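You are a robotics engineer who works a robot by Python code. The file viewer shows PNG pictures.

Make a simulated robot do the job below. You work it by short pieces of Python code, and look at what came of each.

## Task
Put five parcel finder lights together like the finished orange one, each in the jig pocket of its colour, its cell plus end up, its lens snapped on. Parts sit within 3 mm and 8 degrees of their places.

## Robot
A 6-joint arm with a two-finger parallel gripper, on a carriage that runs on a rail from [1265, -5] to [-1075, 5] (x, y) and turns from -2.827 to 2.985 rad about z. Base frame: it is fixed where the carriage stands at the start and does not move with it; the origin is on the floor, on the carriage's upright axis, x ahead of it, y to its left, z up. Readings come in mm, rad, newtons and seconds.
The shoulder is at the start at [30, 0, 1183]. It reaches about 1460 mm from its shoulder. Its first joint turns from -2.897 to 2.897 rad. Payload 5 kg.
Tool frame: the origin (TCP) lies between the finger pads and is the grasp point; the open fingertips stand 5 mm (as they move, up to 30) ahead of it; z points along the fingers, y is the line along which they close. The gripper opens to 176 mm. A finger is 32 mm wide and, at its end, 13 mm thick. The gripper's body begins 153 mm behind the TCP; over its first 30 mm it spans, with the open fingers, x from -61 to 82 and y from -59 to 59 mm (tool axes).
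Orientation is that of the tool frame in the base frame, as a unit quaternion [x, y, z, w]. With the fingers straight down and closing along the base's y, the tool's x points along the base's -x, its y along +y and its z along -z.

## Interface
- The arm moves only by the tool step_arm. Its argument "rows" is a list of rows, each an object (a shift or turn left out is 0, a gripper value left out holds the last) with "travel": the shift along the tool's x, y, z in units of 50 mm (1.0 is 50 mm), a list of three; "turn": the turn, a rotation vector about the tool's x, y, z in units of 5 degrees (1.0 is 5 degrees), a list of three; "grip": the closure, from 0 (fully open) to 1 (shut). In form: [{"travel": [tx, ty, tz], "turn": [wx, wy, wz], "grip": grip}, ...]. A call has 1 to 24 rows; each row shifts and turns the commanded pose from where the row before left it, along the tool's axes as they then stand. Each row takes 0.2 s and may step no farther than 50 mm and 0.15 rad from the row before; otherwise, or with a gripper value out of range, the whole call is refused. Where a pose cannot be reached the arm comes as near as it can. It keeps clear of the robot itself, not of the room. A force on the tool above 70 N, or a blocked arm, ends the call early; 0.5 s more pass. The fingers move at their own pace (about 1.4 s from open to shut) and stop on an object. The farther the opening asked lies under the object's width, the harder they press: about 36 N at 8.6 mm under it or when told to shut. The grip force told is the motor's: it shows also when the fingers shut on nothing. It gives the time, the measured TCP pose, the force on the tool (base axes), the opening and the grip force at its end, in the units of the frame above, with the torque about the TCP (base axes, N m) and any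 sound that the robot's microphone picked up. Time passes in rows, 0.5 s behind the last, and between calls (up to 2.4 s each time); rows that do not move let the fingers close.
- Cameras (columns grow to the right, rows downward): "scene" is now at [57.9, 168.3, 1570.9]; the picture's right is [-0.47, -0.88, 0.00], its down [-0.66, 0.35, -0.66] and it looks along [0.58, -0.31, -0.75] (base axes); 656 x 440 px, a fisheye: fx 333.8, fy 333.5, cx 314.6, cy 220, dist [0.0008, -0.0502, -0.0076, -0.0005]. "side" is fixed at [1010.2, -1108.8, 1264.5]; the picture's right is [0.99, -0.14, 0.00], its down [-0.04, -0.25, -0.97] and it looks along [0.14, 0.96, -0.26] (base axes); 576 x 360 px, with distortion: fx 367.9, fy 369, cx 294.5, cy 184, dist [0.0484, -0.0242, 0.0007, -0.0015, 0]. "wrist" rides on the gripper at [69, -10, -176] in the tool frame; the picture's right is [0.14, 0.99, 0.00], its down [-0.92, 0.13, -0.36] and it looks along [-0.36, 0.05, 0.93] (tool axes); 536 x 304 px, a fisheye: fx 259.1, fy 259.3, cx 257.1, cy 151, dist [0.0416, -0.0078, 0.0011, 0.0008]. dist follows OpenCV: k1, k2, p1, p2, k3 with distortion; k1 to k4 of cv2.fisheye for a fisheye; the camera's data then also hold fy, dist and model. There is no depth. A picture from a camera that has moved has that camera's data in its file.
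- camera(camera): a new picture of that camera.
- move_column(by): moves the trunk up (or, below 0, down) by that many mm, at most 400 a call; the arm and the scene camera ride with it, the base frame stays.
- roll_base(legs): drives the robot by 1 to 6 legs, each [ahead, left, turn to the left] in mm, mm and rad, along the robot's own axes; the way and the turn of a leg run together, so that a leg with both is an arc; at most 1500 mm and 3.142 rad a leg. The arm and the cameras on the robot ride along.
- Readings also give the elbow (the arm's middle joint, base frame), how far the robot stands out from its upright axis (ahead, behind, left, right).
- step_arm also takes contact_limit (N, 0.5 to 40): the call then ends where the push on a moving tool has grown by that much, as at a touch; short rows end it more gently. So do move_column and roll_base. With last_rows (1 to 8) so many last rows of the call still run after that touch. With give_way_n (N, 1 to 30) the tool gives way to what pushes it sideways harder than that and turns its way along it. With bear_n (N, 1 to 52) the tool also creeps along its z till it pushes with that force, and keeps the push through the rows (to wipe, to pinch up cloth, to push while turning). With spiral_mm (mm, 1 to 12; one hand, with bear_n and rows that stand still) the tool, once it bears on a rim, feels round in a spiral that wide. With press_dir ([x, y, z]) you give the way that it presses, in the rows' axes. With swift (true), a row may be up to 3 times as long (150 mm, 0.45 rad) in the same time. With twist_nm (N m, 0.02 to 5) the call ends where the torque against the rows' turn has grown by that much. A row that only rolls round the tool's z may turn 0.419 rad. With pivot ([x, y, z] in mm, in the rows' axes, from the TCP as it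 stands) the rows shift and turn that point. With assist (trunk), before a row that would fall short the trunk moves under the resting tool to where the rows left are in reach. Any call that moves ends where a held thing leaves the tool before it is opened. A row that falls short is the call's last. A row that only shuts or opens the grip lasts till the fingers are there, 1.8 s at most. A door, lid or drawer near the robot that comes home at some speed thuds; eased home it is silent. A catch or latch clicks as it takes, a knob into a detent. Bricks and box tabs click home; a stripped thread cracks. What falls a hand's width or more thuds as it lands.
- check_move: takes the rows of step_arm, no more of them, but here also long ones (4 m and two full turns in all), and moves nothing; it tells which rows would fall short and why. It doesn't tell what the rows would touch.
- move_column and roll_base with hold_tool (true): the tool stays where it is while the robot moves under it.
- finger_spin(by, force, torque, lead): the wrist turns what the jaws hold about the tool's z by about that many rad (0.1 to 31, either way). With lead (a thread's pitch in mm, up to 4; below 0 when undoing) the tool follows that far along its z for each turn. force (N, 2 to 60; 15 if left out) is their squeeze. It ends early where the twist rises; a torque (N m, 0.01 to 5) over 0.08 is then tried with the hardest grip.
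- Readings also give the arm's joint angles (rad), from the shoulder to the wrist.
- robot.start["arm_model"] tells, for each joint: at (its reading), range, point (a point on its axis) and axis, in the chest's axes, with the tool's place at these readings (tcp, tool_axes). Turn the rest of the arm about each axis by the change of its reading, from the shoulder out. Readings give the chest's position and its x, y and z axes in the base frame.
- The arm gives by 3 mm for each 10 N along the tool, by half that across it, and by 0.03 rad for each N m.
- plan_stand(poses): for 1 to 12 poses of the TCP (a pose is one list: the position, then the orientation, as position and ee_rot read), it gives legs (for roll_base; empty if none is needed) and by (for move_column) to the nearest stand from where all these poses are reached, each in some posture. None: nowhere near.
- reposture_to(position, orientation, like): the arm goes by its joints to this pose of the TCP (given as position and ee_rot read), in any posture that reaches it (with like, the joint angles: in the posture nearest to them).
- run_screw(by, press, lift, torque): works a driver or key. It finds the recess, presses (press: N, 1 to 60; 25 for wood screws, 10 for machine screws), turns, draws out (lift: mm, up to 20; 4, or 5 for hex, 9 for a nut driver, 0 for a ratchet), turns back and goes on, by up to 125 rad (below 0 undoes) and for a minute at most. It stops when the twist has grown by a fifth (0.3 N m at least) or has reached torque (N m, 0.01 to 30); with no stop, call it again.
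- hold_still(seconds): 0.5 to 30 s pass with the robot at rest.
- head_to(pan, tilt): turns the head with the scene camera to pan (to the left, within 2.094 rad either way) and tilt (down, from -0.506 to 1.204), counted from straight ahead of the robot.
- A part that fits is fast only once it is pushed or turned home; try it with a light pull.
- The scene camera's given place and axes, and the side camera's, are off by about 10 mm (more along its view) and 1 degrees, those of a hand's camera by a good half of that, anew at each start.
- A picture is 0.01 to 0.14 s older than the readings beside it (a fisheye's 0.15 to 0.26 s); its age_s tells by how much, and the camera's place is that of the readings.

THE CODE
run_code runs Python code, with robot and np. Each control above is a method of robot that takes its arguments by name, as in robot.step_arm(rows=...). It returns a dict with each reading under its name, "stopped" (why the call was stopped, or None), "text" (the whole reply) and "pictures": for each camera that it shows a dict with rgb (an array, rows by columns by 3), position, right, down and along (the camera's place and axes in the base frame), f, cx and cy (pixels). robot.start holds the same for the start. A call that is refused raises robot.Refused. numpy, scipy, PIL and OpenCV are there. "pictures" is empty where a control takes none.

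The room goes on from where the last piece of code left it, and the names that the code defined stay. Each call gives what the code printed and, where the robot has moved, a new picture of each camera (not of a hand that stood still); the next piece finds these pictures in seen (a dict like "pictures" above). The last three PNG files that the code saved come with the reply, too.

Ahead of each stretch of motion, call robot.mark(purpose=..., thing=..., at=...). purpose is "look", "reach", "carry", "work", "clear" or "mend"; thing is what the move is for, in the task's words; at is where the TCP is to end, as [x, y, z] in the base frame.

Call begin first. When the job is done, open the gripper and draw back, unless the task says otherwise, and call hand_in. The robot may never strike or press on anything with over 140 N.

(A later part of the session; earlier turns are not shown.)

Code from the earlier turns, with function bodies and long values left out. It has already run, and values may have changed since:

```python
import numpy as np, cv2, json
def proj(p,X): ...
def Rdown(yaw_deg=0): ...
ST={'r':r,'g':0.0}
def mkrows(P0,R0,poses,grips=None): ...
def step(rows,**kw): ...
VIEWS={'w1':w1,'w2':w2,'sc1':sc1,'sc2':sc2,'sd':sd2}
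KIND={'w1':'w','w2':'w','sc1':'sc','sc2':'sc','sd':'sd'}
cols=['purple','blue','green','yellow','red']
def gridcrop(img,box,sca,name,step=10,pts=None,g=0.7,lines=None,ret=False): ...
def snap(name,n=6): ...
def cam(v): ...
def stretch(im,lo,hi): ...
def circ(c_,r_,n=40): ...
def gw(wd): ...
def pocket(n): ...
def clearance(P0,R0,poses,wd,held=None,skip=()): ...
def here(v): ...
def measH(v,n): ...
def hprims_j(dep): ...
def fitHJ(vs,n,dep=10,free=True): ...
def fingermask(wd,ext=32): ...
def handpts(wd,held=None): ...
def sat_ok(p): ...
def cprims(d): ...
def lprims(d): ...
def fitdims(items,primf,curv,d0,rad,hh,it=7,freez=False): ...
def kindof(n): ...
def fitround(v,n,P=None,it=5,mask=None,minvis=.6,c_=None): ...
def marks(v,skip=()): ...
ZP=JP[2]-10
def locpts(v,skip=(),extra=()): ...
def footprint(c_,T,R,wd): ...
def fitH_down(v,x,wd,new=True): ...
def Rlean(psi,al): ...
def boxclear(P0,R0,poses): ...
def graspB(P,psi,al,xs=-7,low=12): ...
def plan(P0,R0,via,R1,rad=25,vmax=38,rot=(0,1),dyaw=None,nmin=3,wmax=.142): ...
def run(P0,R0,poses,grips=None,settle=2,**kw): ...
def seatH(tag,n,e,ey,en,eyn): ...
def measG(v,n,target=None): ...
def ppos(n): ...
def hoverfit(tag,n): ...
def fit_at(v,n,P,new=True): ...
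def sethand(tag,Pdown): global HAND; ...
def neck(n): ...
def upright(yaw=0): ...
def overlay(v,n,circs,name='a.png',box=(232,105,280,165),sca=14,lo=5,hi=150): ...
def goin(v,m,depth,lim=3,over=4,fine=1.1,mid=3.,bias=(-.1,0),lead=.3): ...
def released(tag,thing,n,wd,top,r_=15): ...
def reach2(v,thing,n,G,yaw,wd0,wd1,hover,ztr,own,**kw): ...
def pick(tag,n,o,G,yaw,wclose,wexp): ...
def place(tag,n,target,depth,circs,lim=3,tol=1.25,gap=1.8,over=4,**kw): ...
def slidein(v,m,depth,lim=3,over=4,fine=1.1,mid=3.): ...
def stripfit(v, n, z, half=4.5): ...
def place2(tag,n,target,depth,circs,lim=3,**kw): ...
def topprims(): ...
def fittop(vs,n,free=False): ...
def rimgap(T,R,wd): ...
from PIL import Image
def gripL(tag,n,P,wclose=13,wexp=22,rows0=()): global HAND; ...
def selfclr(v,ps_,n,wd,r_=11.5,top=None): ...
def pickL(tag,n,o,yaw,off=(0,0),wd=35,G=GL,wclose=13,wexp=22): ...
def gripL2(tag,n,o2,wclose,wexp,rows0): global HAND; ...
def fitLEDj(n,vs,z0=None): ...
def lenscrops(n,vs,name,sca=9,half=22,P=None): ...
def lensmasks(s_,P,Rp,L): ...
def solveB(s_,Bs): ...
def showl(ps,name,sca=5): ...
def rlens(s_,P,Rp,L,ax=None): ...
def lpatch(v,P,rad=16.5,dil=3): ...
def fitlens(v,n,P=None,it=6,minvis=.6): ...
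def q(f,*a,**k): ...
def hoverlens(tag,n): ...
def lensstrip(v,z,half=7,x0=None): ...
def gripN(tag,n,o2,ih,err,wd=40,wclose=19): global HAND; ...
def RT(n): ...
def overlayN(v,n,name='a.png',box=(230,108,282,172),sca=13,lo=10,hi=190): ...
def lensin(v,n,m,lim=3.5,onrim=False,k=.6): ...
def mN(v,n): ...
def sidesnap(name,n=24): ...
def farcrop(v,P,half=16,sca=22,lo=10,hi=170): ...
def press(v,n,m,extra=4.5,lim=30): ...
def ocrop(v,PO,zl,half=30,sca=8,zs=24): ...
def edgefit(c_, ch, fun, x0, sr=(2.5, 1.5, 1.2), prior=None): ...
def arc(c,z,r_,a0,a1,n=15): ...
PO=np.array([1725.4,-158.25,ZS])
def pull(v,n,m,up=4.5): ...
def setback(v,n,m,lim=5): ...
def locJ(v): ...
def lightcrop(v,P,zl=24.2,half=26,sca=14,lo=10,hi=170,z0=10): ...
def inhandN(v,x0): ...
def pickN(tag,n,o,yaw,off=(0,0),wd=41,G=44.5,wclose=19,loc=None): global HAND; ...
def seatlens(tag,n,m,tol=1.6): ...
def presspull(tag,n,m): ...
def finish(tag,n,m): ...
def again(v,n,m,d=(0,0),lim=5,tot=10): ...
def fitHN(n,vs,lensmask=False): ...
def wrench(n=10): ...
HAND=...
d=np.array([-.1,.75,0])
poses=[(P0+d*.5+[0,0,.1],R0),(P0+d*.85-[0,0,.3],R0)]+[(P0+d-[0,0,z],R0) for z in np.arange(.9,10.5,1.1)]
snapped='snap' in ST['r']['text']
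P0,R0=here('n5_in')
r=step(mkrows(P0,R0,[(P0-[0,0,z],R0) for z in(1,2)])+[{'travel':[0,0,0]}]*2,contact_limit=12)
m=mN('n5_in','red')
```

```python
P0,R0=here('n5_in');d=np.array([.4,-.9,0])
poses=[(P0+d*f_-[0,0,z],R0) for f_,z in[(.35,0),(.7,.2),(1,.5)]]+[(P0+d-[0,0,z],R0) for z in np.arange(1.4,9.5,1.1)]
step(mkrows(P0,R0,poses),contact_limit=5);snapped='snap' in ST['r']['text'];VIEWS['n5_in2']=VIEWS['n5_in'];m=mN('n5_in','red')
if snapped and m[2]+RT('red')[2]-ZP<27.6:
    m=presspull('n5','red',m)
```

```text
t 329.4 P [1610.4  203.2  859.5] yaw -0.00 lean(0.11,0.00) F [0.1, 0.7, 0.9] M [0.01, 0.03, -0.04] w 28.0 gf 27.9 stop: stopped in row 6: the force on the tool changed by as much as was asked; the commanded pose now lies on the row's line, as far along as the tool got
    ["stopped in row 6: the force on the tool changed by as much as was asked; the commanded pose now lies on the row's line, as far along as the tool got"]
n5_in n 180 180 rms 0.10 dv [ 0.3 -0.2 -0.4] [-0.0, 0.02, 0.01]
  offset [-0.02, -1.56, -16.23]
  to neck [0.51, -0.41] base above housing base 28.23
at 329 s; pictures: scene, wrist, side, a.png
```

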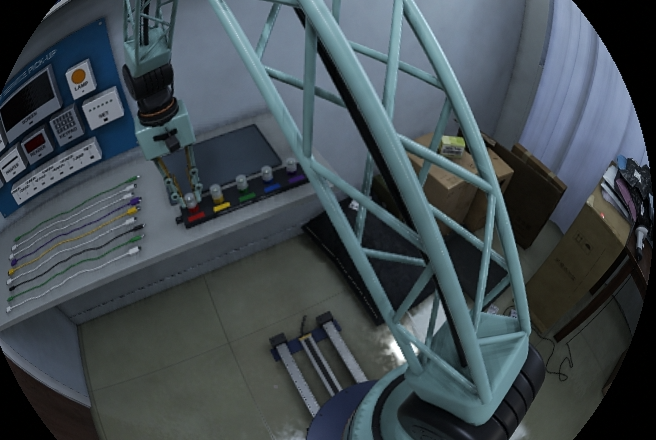

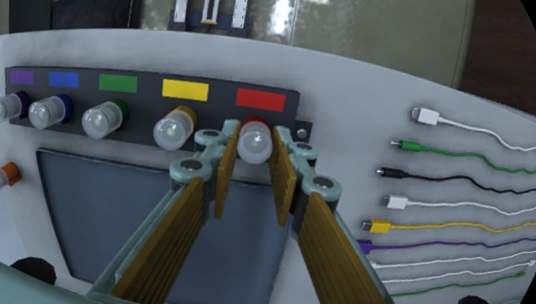

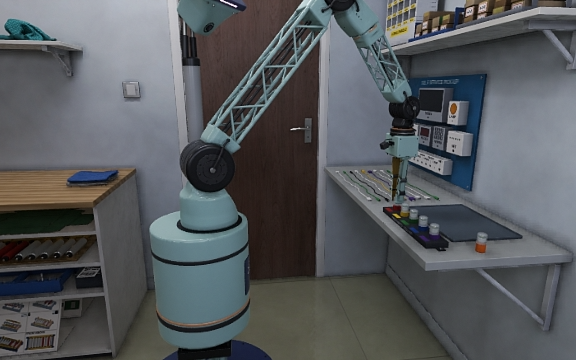

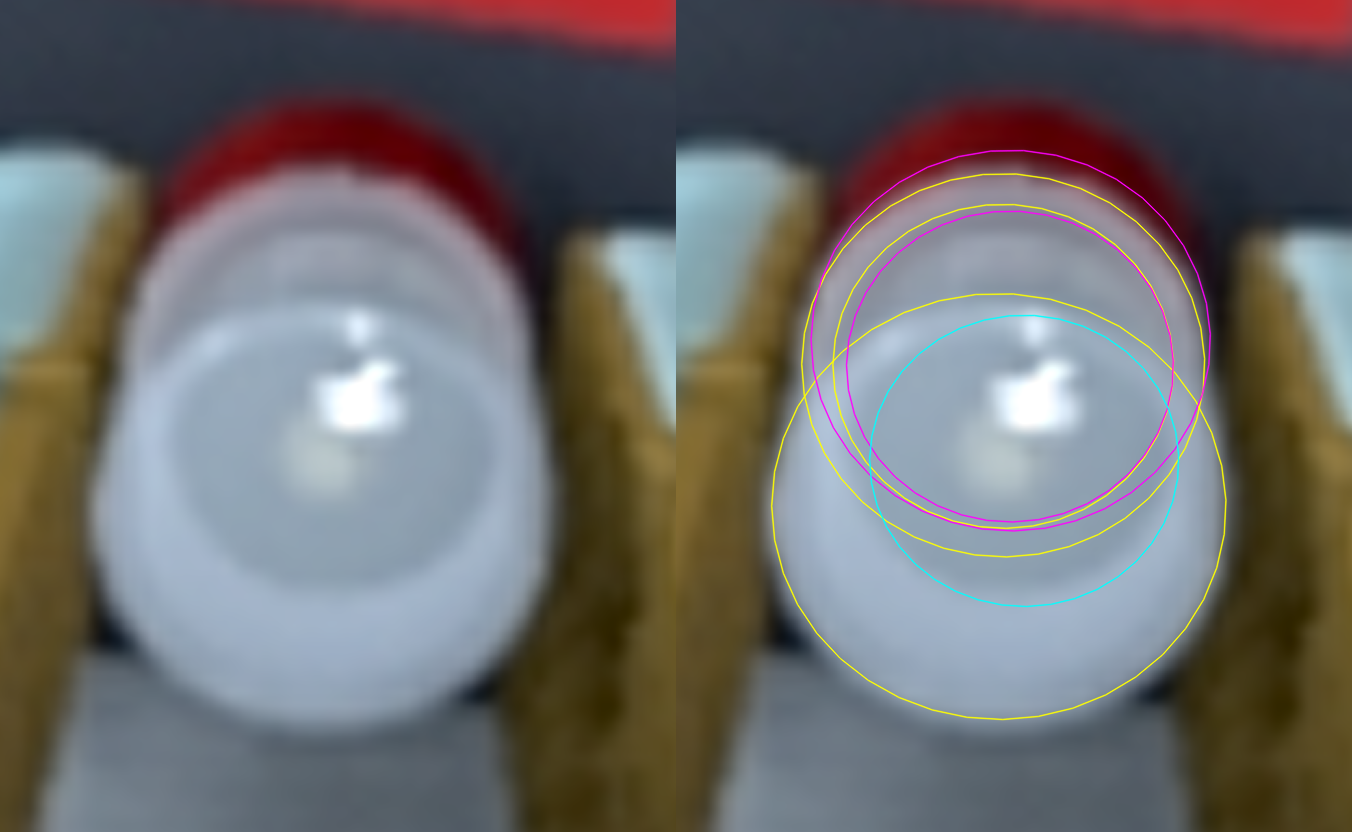

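```python
P0,R0=here('n5_in');d=np.array([-.4,0,0])
r=step(mkrows(P0,R0,[(P0+d+[0,0,.3],R0)]+[(P0+d-[0,0,z],R0) for z in(.6,1.5,2.2)])+[{'travel':[0,0,0]}]*2,contact_limit=12)
m=mN('n5_in','red');h=m[2]+RT('red')[2]-ZP
if r['mean force'][2]>1.5:
    F,M,sM=wrench(6);r_=R0@HAND[0]/1000;Mc=M-np.cross(r_,F)
    print(F.round(2).tolist(),M.round(3).tolist(),sM.round(3).tolist(),'contact at',(np.array([-Mc[1],Mc[0]])/F[2]*1000).round(1))
```

```text
t 330.8 P [1610.3  201.7  858.2] yaw -0.00 lean(0.11,0.00) F [-0.4, -0.3, -0.2] M [-0.02, -0.04, -0.03] w 28.0 gf 28.2 stop: None
    ['mean force: [0.09, -0.15, -0.02]']
n5_in n 180 180 rms 0.09 dv [ 0.9 -1.1  0.5] [0.0, 0.01, 0.02]
  offset [-0.8, -1.09, -18.54]
  to neck [-0.27, 0.06] base above housing base 25.91
at 331 s; pictures: scene, wrist, side, a.png
```

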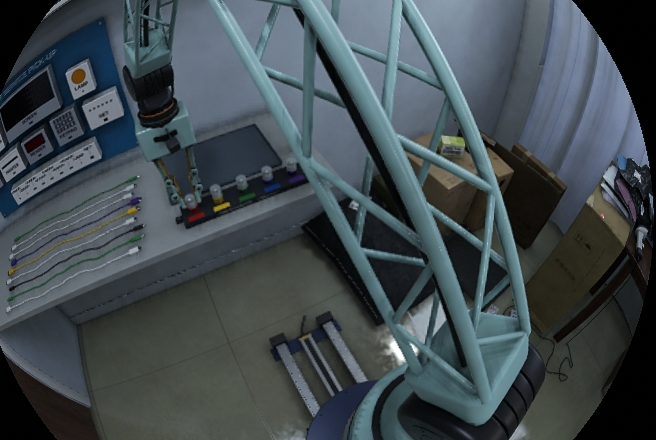

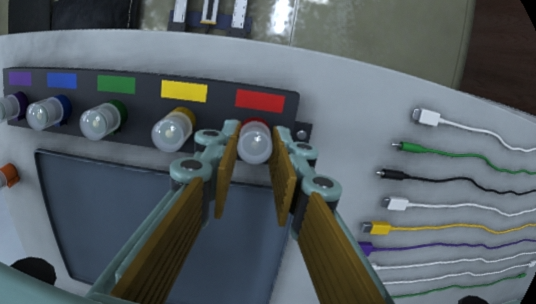

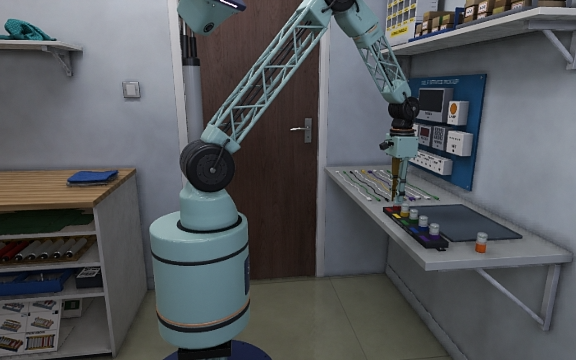

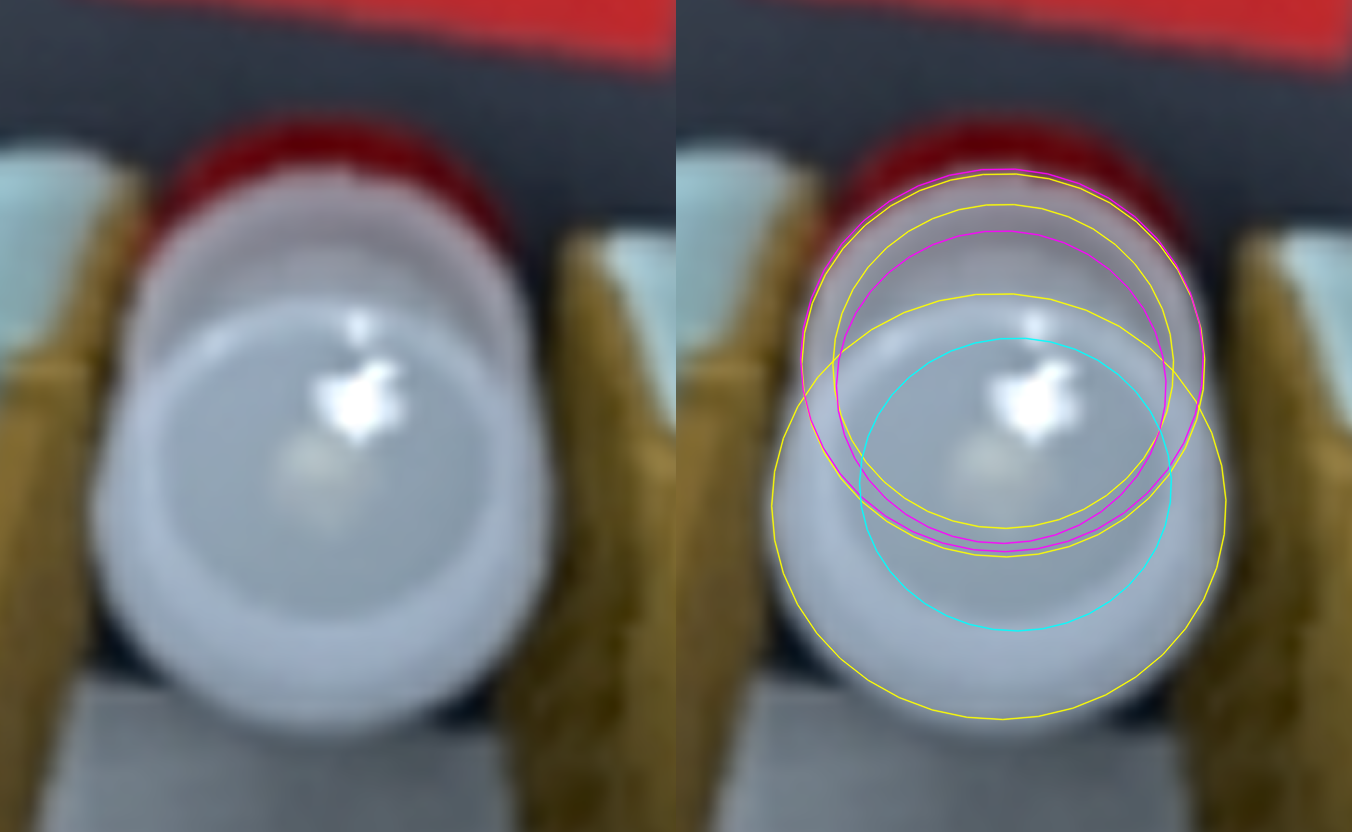

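```python
P0,R0=here('n5_in');tot=7.2
robot.mark(purpose="work",thing="press the red light's lens home",at=np.round(P0-[0,0,2],0).tolist())
k=6;r=step(mkrows(P0,R0,[(P0-[0,0,tot*(i+1)/k],R0) for i in range(k)])+[{'travel':[0,0,0]}],contact_limit=24);snapped='snap' in r['text']
m=mN('n5_pr','red')
if snapped and r['wrist_force'][2]>6:
    pull('n5_pr','red',m,up=4.4);m=mN('n5_pl','red')
    ims=[gridcrop(stretch(VIEWS[v]['f32'],10,190),(230,104,282,168),12,None,g=.8,ret=True) for v in('n5_pr','n5_pl')];Image.fromarray(np.hstack(ims)).save('a.png')
```

```text
t 332.4 P [1609.7  202.4  855.5] yaw -0.00 lean(0.11,0.34) F [-0.2, 2.3, 14.5] M [0.08, 0.03, -0.02] w 28.0 gf 28.1 stop: None
    ['heard: snap']
n5_pr n 180 180 rms 0.10 dv [-0.9 -0.3  0.2] [0.0, -0.02, 0.02]
  offset [-0.11, -1.6, -20.6]
  to neck [0.43, -0.45] base above housing base 23.85
t 333.7 P [1611.3  202.9  857.8] yaw -0.00 lean(0.34,0.00) F [0.5, 0.1, -0.6] M [0.02, -0.06, -0.01] w 28.0 gf 28.3 stop: None
    ['mean force: [1.18, 0.19, -0.49]']
n5_pl n 180 180 rms 0.11 dv [-1.  -0.6  0.2] [0.0, 0.0, -0.03]
  offset [-0.42, -1.25, -18.29]
  to neck [0.11, -0.1] base above housing base 26.16
at 334 s; pictures: scene, wrist, side, a.png
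```

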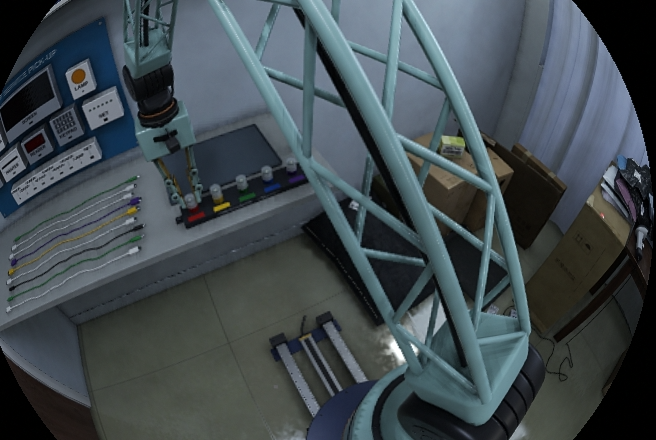

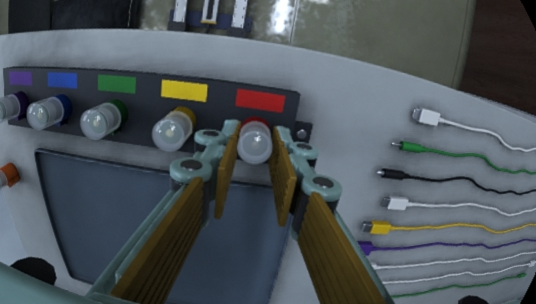

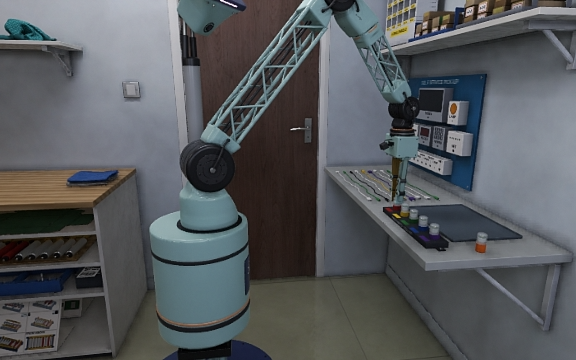

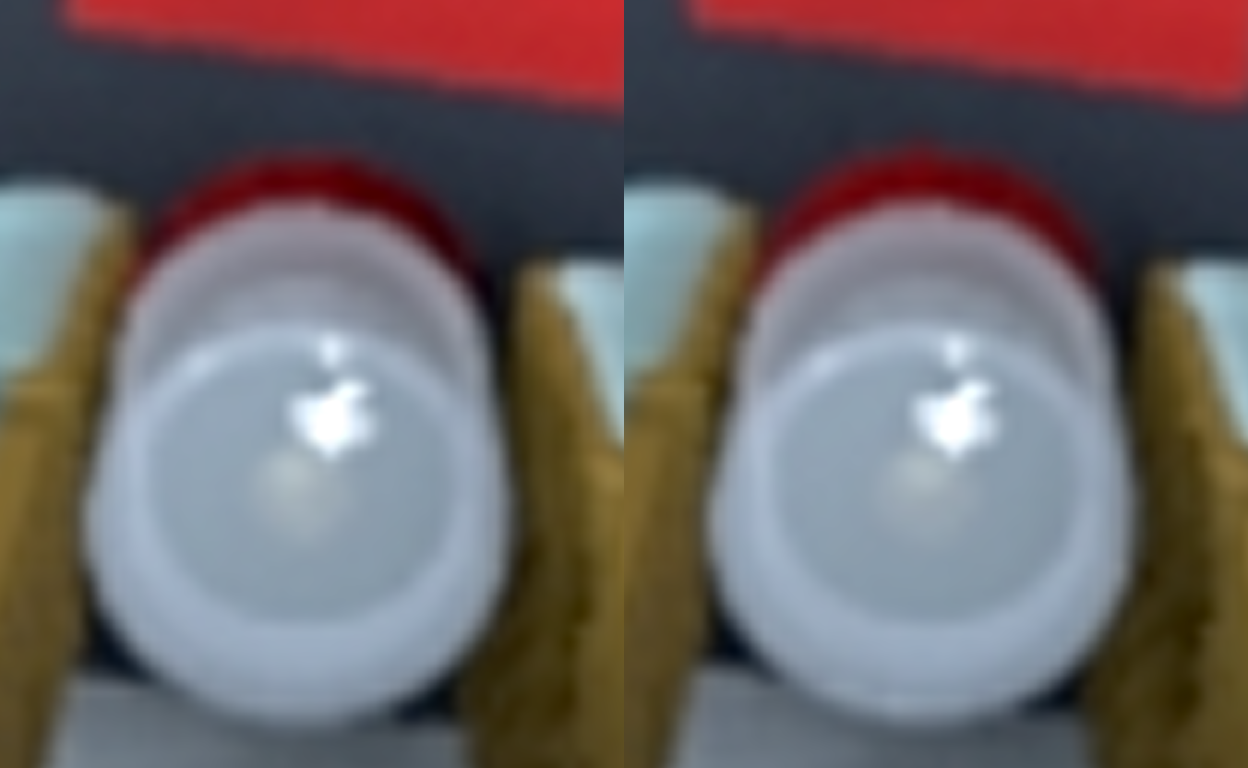

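```python
P0,R0=here('n5_pl');robot.mark(purpose="carry",thing="red light back down in its pocket",at=np.round(P0-[0,0,2.3],0).tolist())
step(mkrows(P0,R0,[(P0-[0,0,1.4*(i+1)],R0) for i in range(6)]),contact_limit=5)
m=q(measG,'n5_sb','red',RT('red'));h=m[2]+RT('red')[2]-ZP;print('set back %.2f'%h,(m+RT('red')-neck('red'))[:2].round(2).tolist())
assert h<25.6
released('n5',"lens on the red light",'red',42,ZP+57)
P0,R0=here('n5_rel');E=np.array([1665,130,950.])
ps_=plan(P0,R0,[[P0[0],P0[1],925],E],Rdown(0),rad=30,vmax=32,rot=(.2,.9))
c=selfclr('n5_rel',ps_,'red',42,r_=14);c2=clearance(P0,R0,ps_,42,skip=('j_red',));print(len(ps_),robot.check_move(rows=mkrows(P0,R0,ps_))['text'])
assert c>4 and c2>8
robot.mark(purpose="clear",thing="finished lights",at=E.tolist())
run(P0,R0,ps_,[gw(42) if p_[0][2]<900 else gw(70) for p_ in ps_],settle=3)
snap('fin',12);locJ('fin')
gridcrop(VIEWS['fin']['rgb'],(20,30,380,170),4,'a.png')
```

```text
t 335.1 P [1609.7  200.8  855.2] yaw -0.00 lean(0.46,0.23) F [1.7, 1.6, 1.8] M [0.07, -0.02, 0.02] w 28.0 gf 28.1 stop: stopped in row 5: the force on the tool changed by as much as was asked; the commanded pose now lies on the row's line, as far along as the tool got
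    ["stopped in row 5: the force on the tool changed by as much as was asked; the commanded pose now lies on the row's line, as far along as the tool got"]
set back 24.04 [0.04, -0.41]
t 335.7 P [1608.5  201.2  855.4] yaw 0.11 lean(-0.23,-0.00) F [-0.3, -0.2, 1.0] M [0.01, -0.01, 0.0] w 42.0 gf 0.1 stop: None
    ['mean force: [0.28, 0.58, 0.21]']
n5_rel n 180 180 rms 0.10 dv [-1.4  0.4  0.8] [0.0, -0.05, 0.03]
  clearance [('j_red', np.float64(6.0)), ('wall', np.float64(259.0))]
  clearance [('j_yellow', np.float64(12.3)), ('j_green', np.float64(81.2)), ('j_blue', np.float64(126.9)), ('j_purple', np.float64(187.6))]
7 every row is in reach
t 337.9 P [1667.2  131.   951.3] yaw 0.11 lean(0.46,0.12) F [0.8, 0.0, 0.0] M [-0.02, -0.03, 0.0] w 69.8 gf 0.0 stop: None
    ['mean force: [0.51, -0.19, -0.11]']
  err vs aim [2.2 1.  1.3] [0.11, -0.46, 0.11]
fin n 180 180 rms 0.10 dv [-0.5  0.5  0.8] [-0.0, 0.0, -0.07]
at 338 s; pictures: scene, wrist, side, a.png
```

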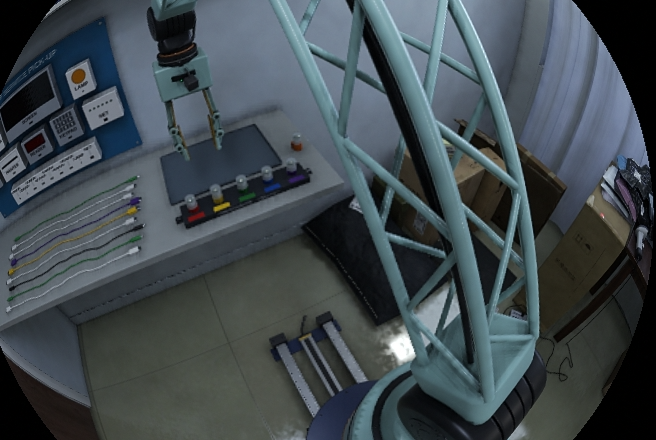

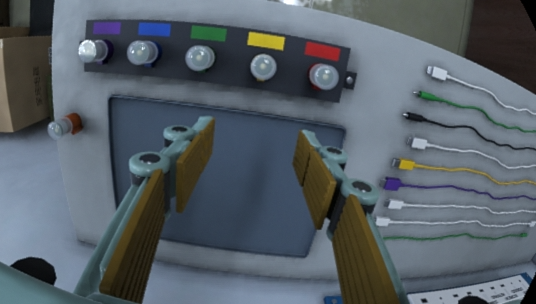

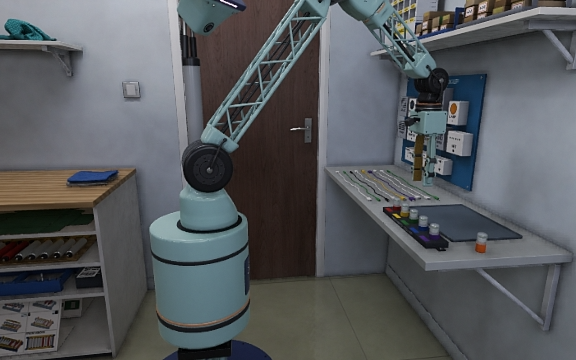

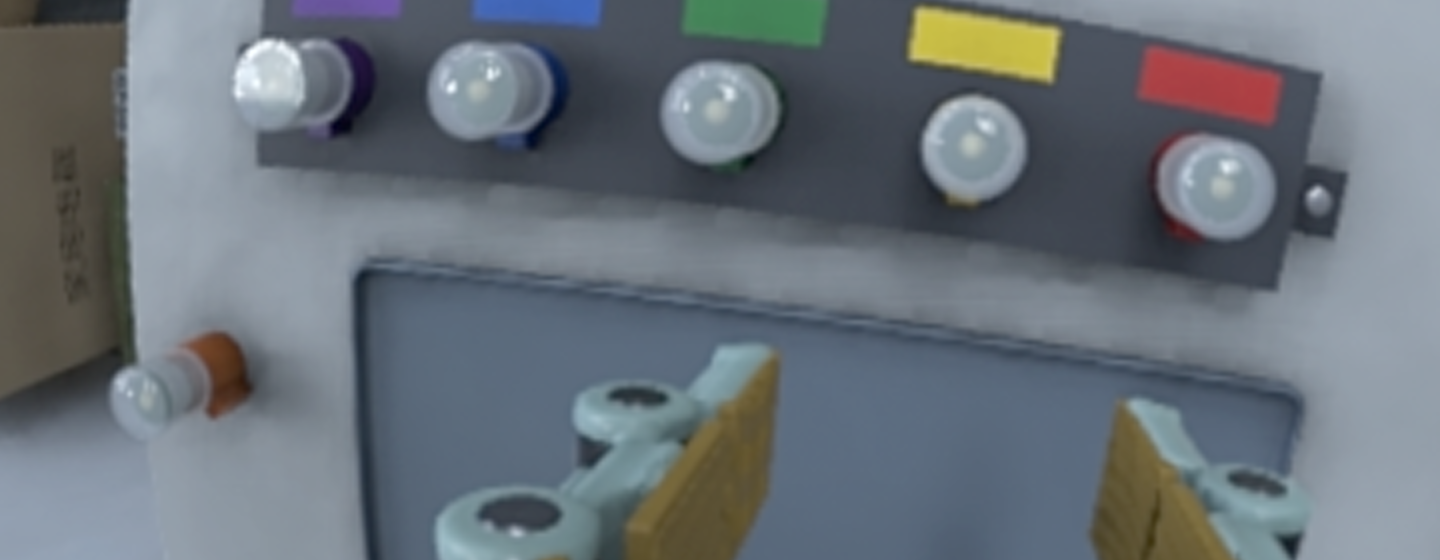

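```python
c_=cam('fin');im=VIEWS['fin']['f32']
ln=[]
for n in cols:
    P=pocket(n)-[0,0,10]
    ln+=[(proj(c_,circ(P+[0,0,z],r_)),col) for z,r_,col in[(24.2,13.9,(255,255,0)),(52.2,13.9,(255,255,0)),(46.85,9.86,(0,255,255))]]
    x,rms,Q=edgefit(c_,im[...,2],lambda y:[arc(y[:2],ZP+52.2,13.9,0,6.1,36)+(1,)],P[:2],sr=(1.3,1,1));print(n,'lens top offset from pocket axis',(x-P[:2]).round(2).tolist(),'%.2f'%rms)
ln+=[(proj(c_,circ(PO+[0,0,z],13.9)),(255,255,0)) for z in(0,24.2,52.2)]
gridcrop(im.astype(np.uint8),(40,25,350,145),5,'a.png',lines=ln)
sidesnap('fin');KIND['fin_side']='sd';KIND['fin_scene']='sc'
cs=cam('fin_side');ln=[(proj(cs,circ(pocket(n)+[0,0,z-10],13.9)),(255,255,0)) for n in cols for z in(24.2,52.2)]+[(proj(cs,circ(PO+[0,0,z],13.9)),(255,255,0)) for z in(24.2,52.2)]
I=stretch(VIEWS['fin_side']['f32'],5,200)
Image.fromarray(np.vstack([gridcrop(I,(378,195,498,258),11,None,g=.8,ret=True),gridcrop(I,(378,195,498,258),11,None,g=.8,ret=True,lines=ln)])).save('b.png')
gridcrop(stretch(VIEWS['fin_scene']['f32'],5,200),(165,125,325,235),8,'c.png',g=.8)
```

```text
purple lens top offset from pocket axis [0.47, -0.59] 0.20
blue lens top offset from pocket axis [-0.15, -0.61] 0.24
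green lens top offset from pocket axis [0.59, -0.44] 0.23
yellow lens top offset from pocket axis [0.87, 0.55] 0.16
red lens top offset from pocket axis [-0.22, 0.12] 0.21
at 338 s; pictures: a.png, b.png, c.png
```

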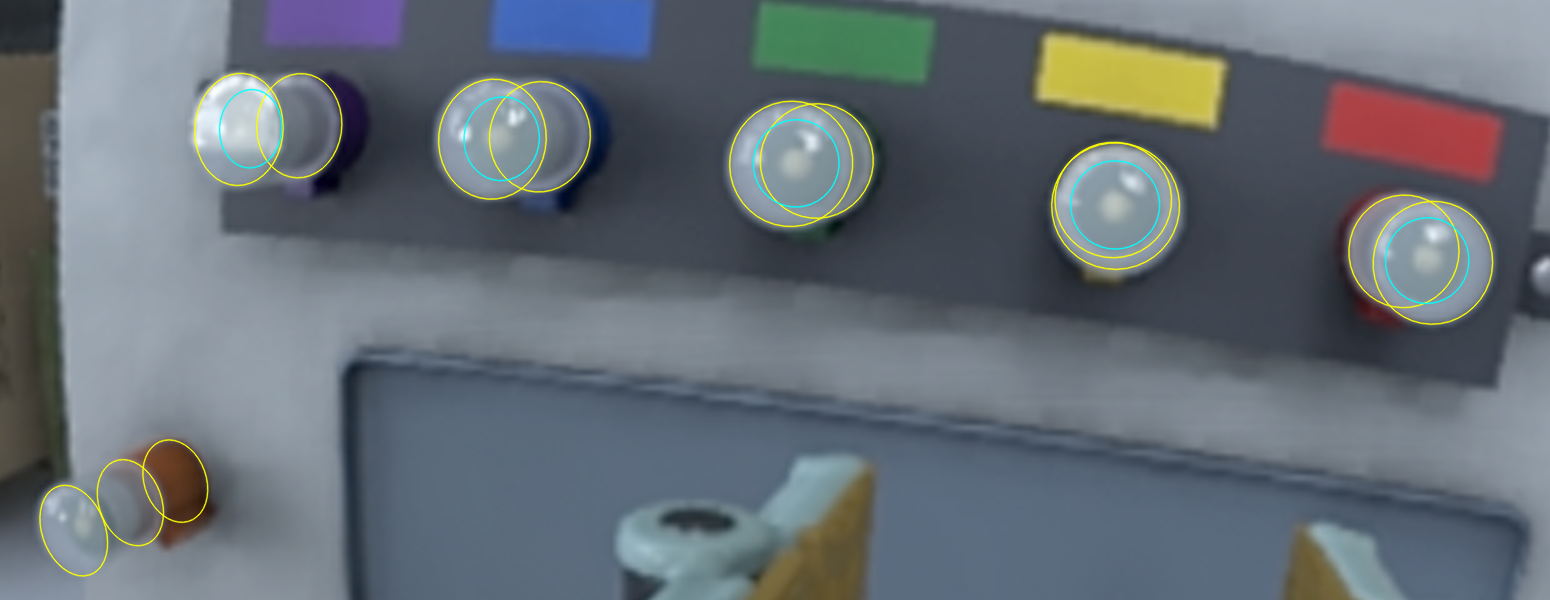

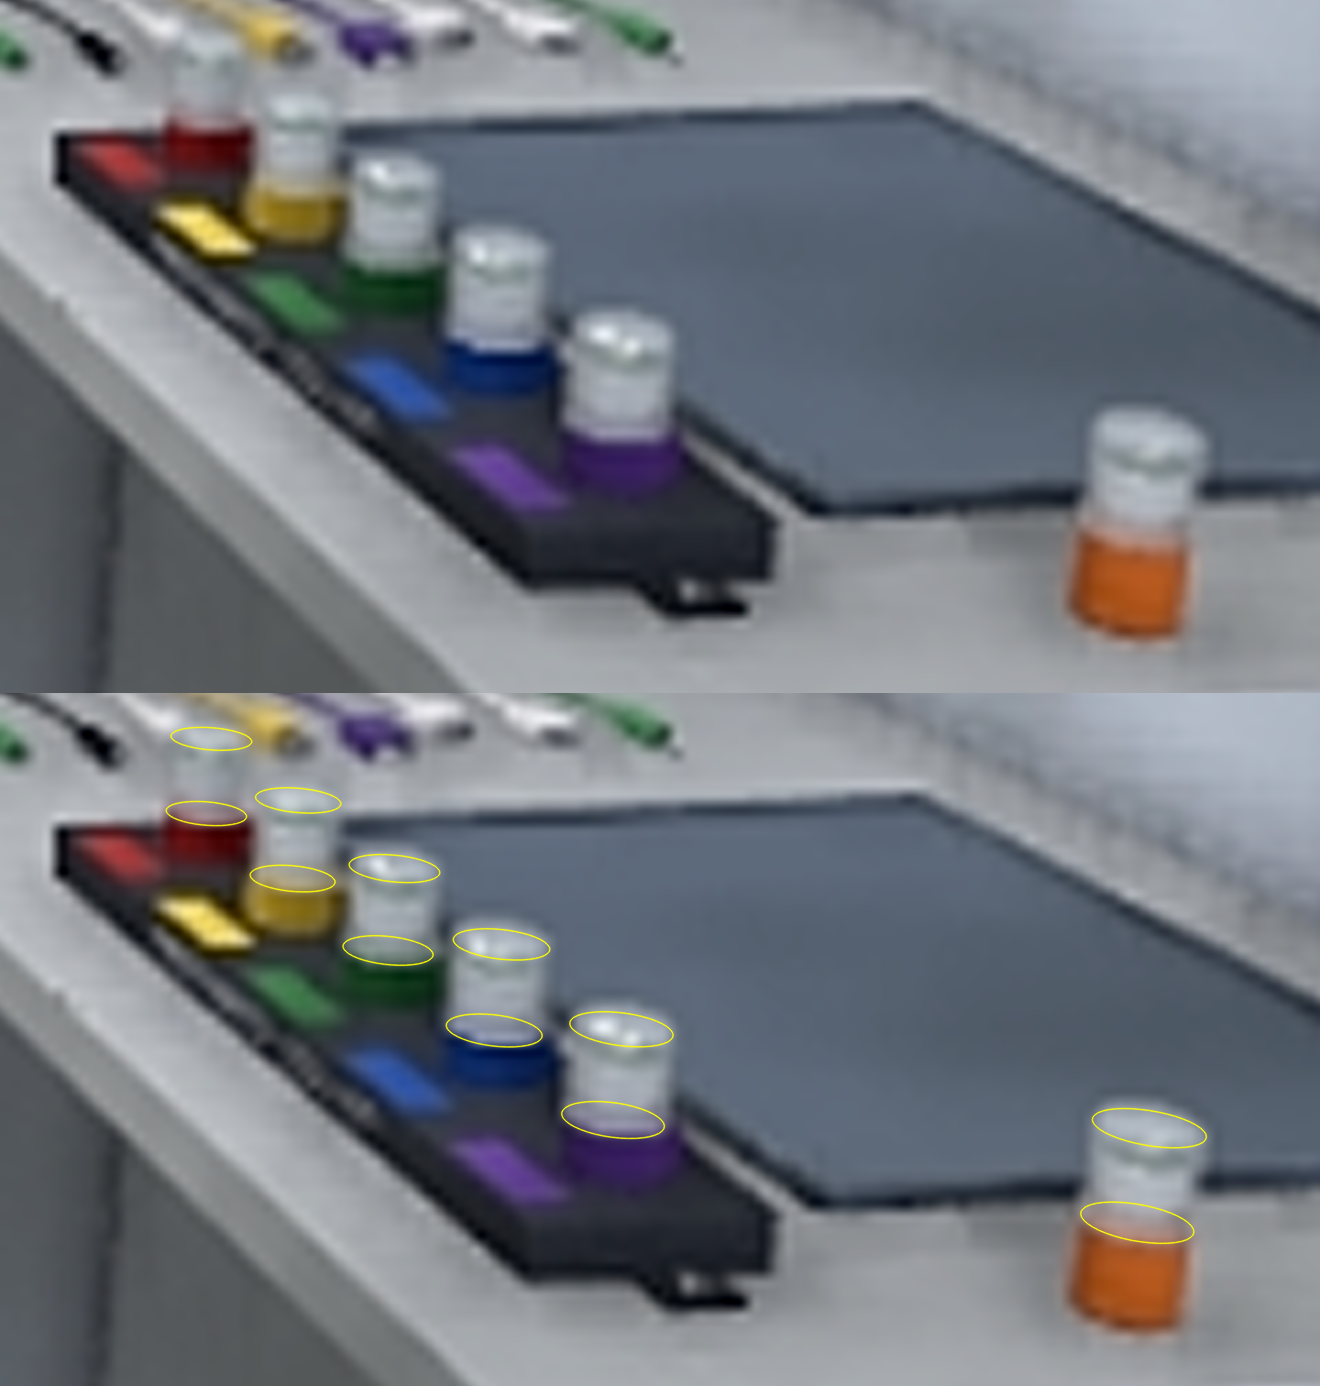

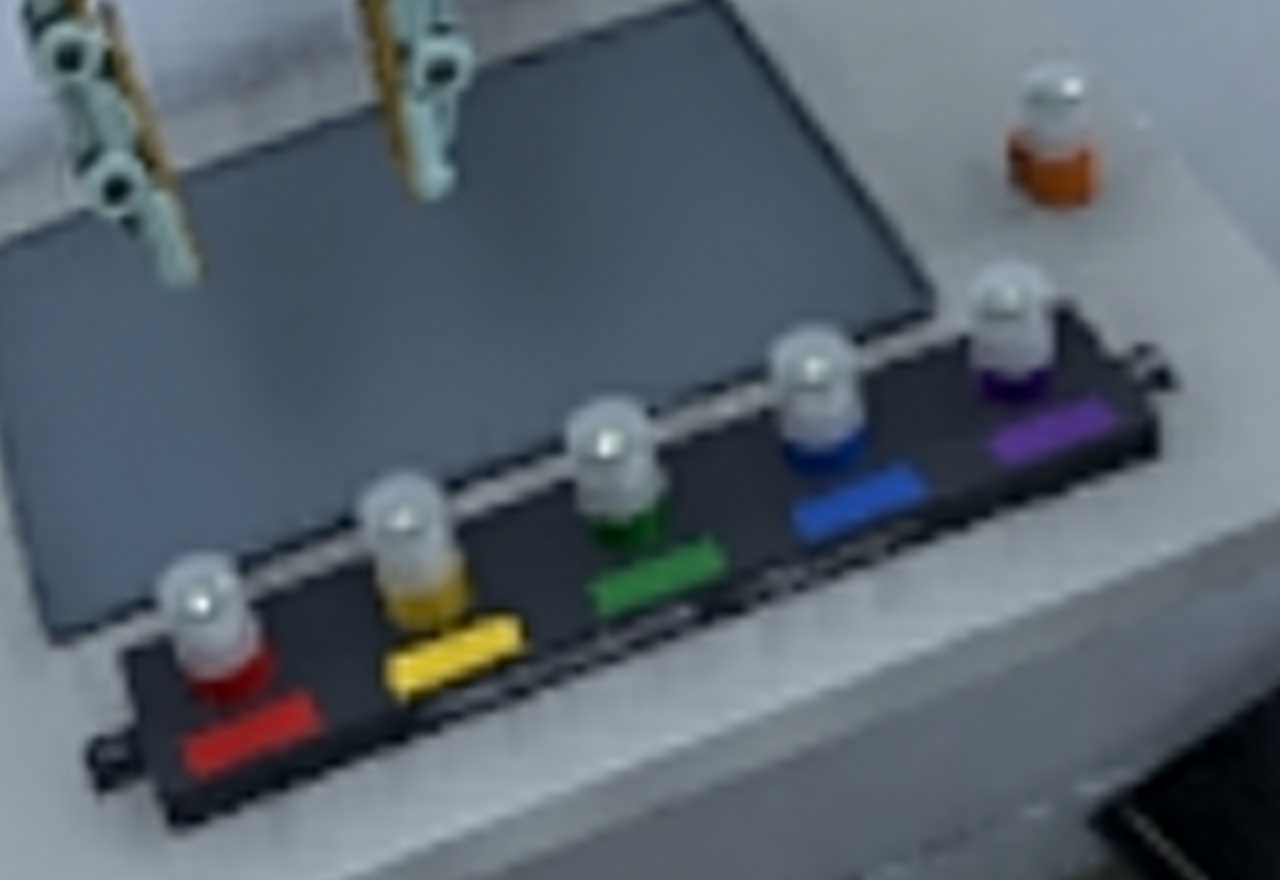

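Request:
hand_in()

```text
Handed in.
```

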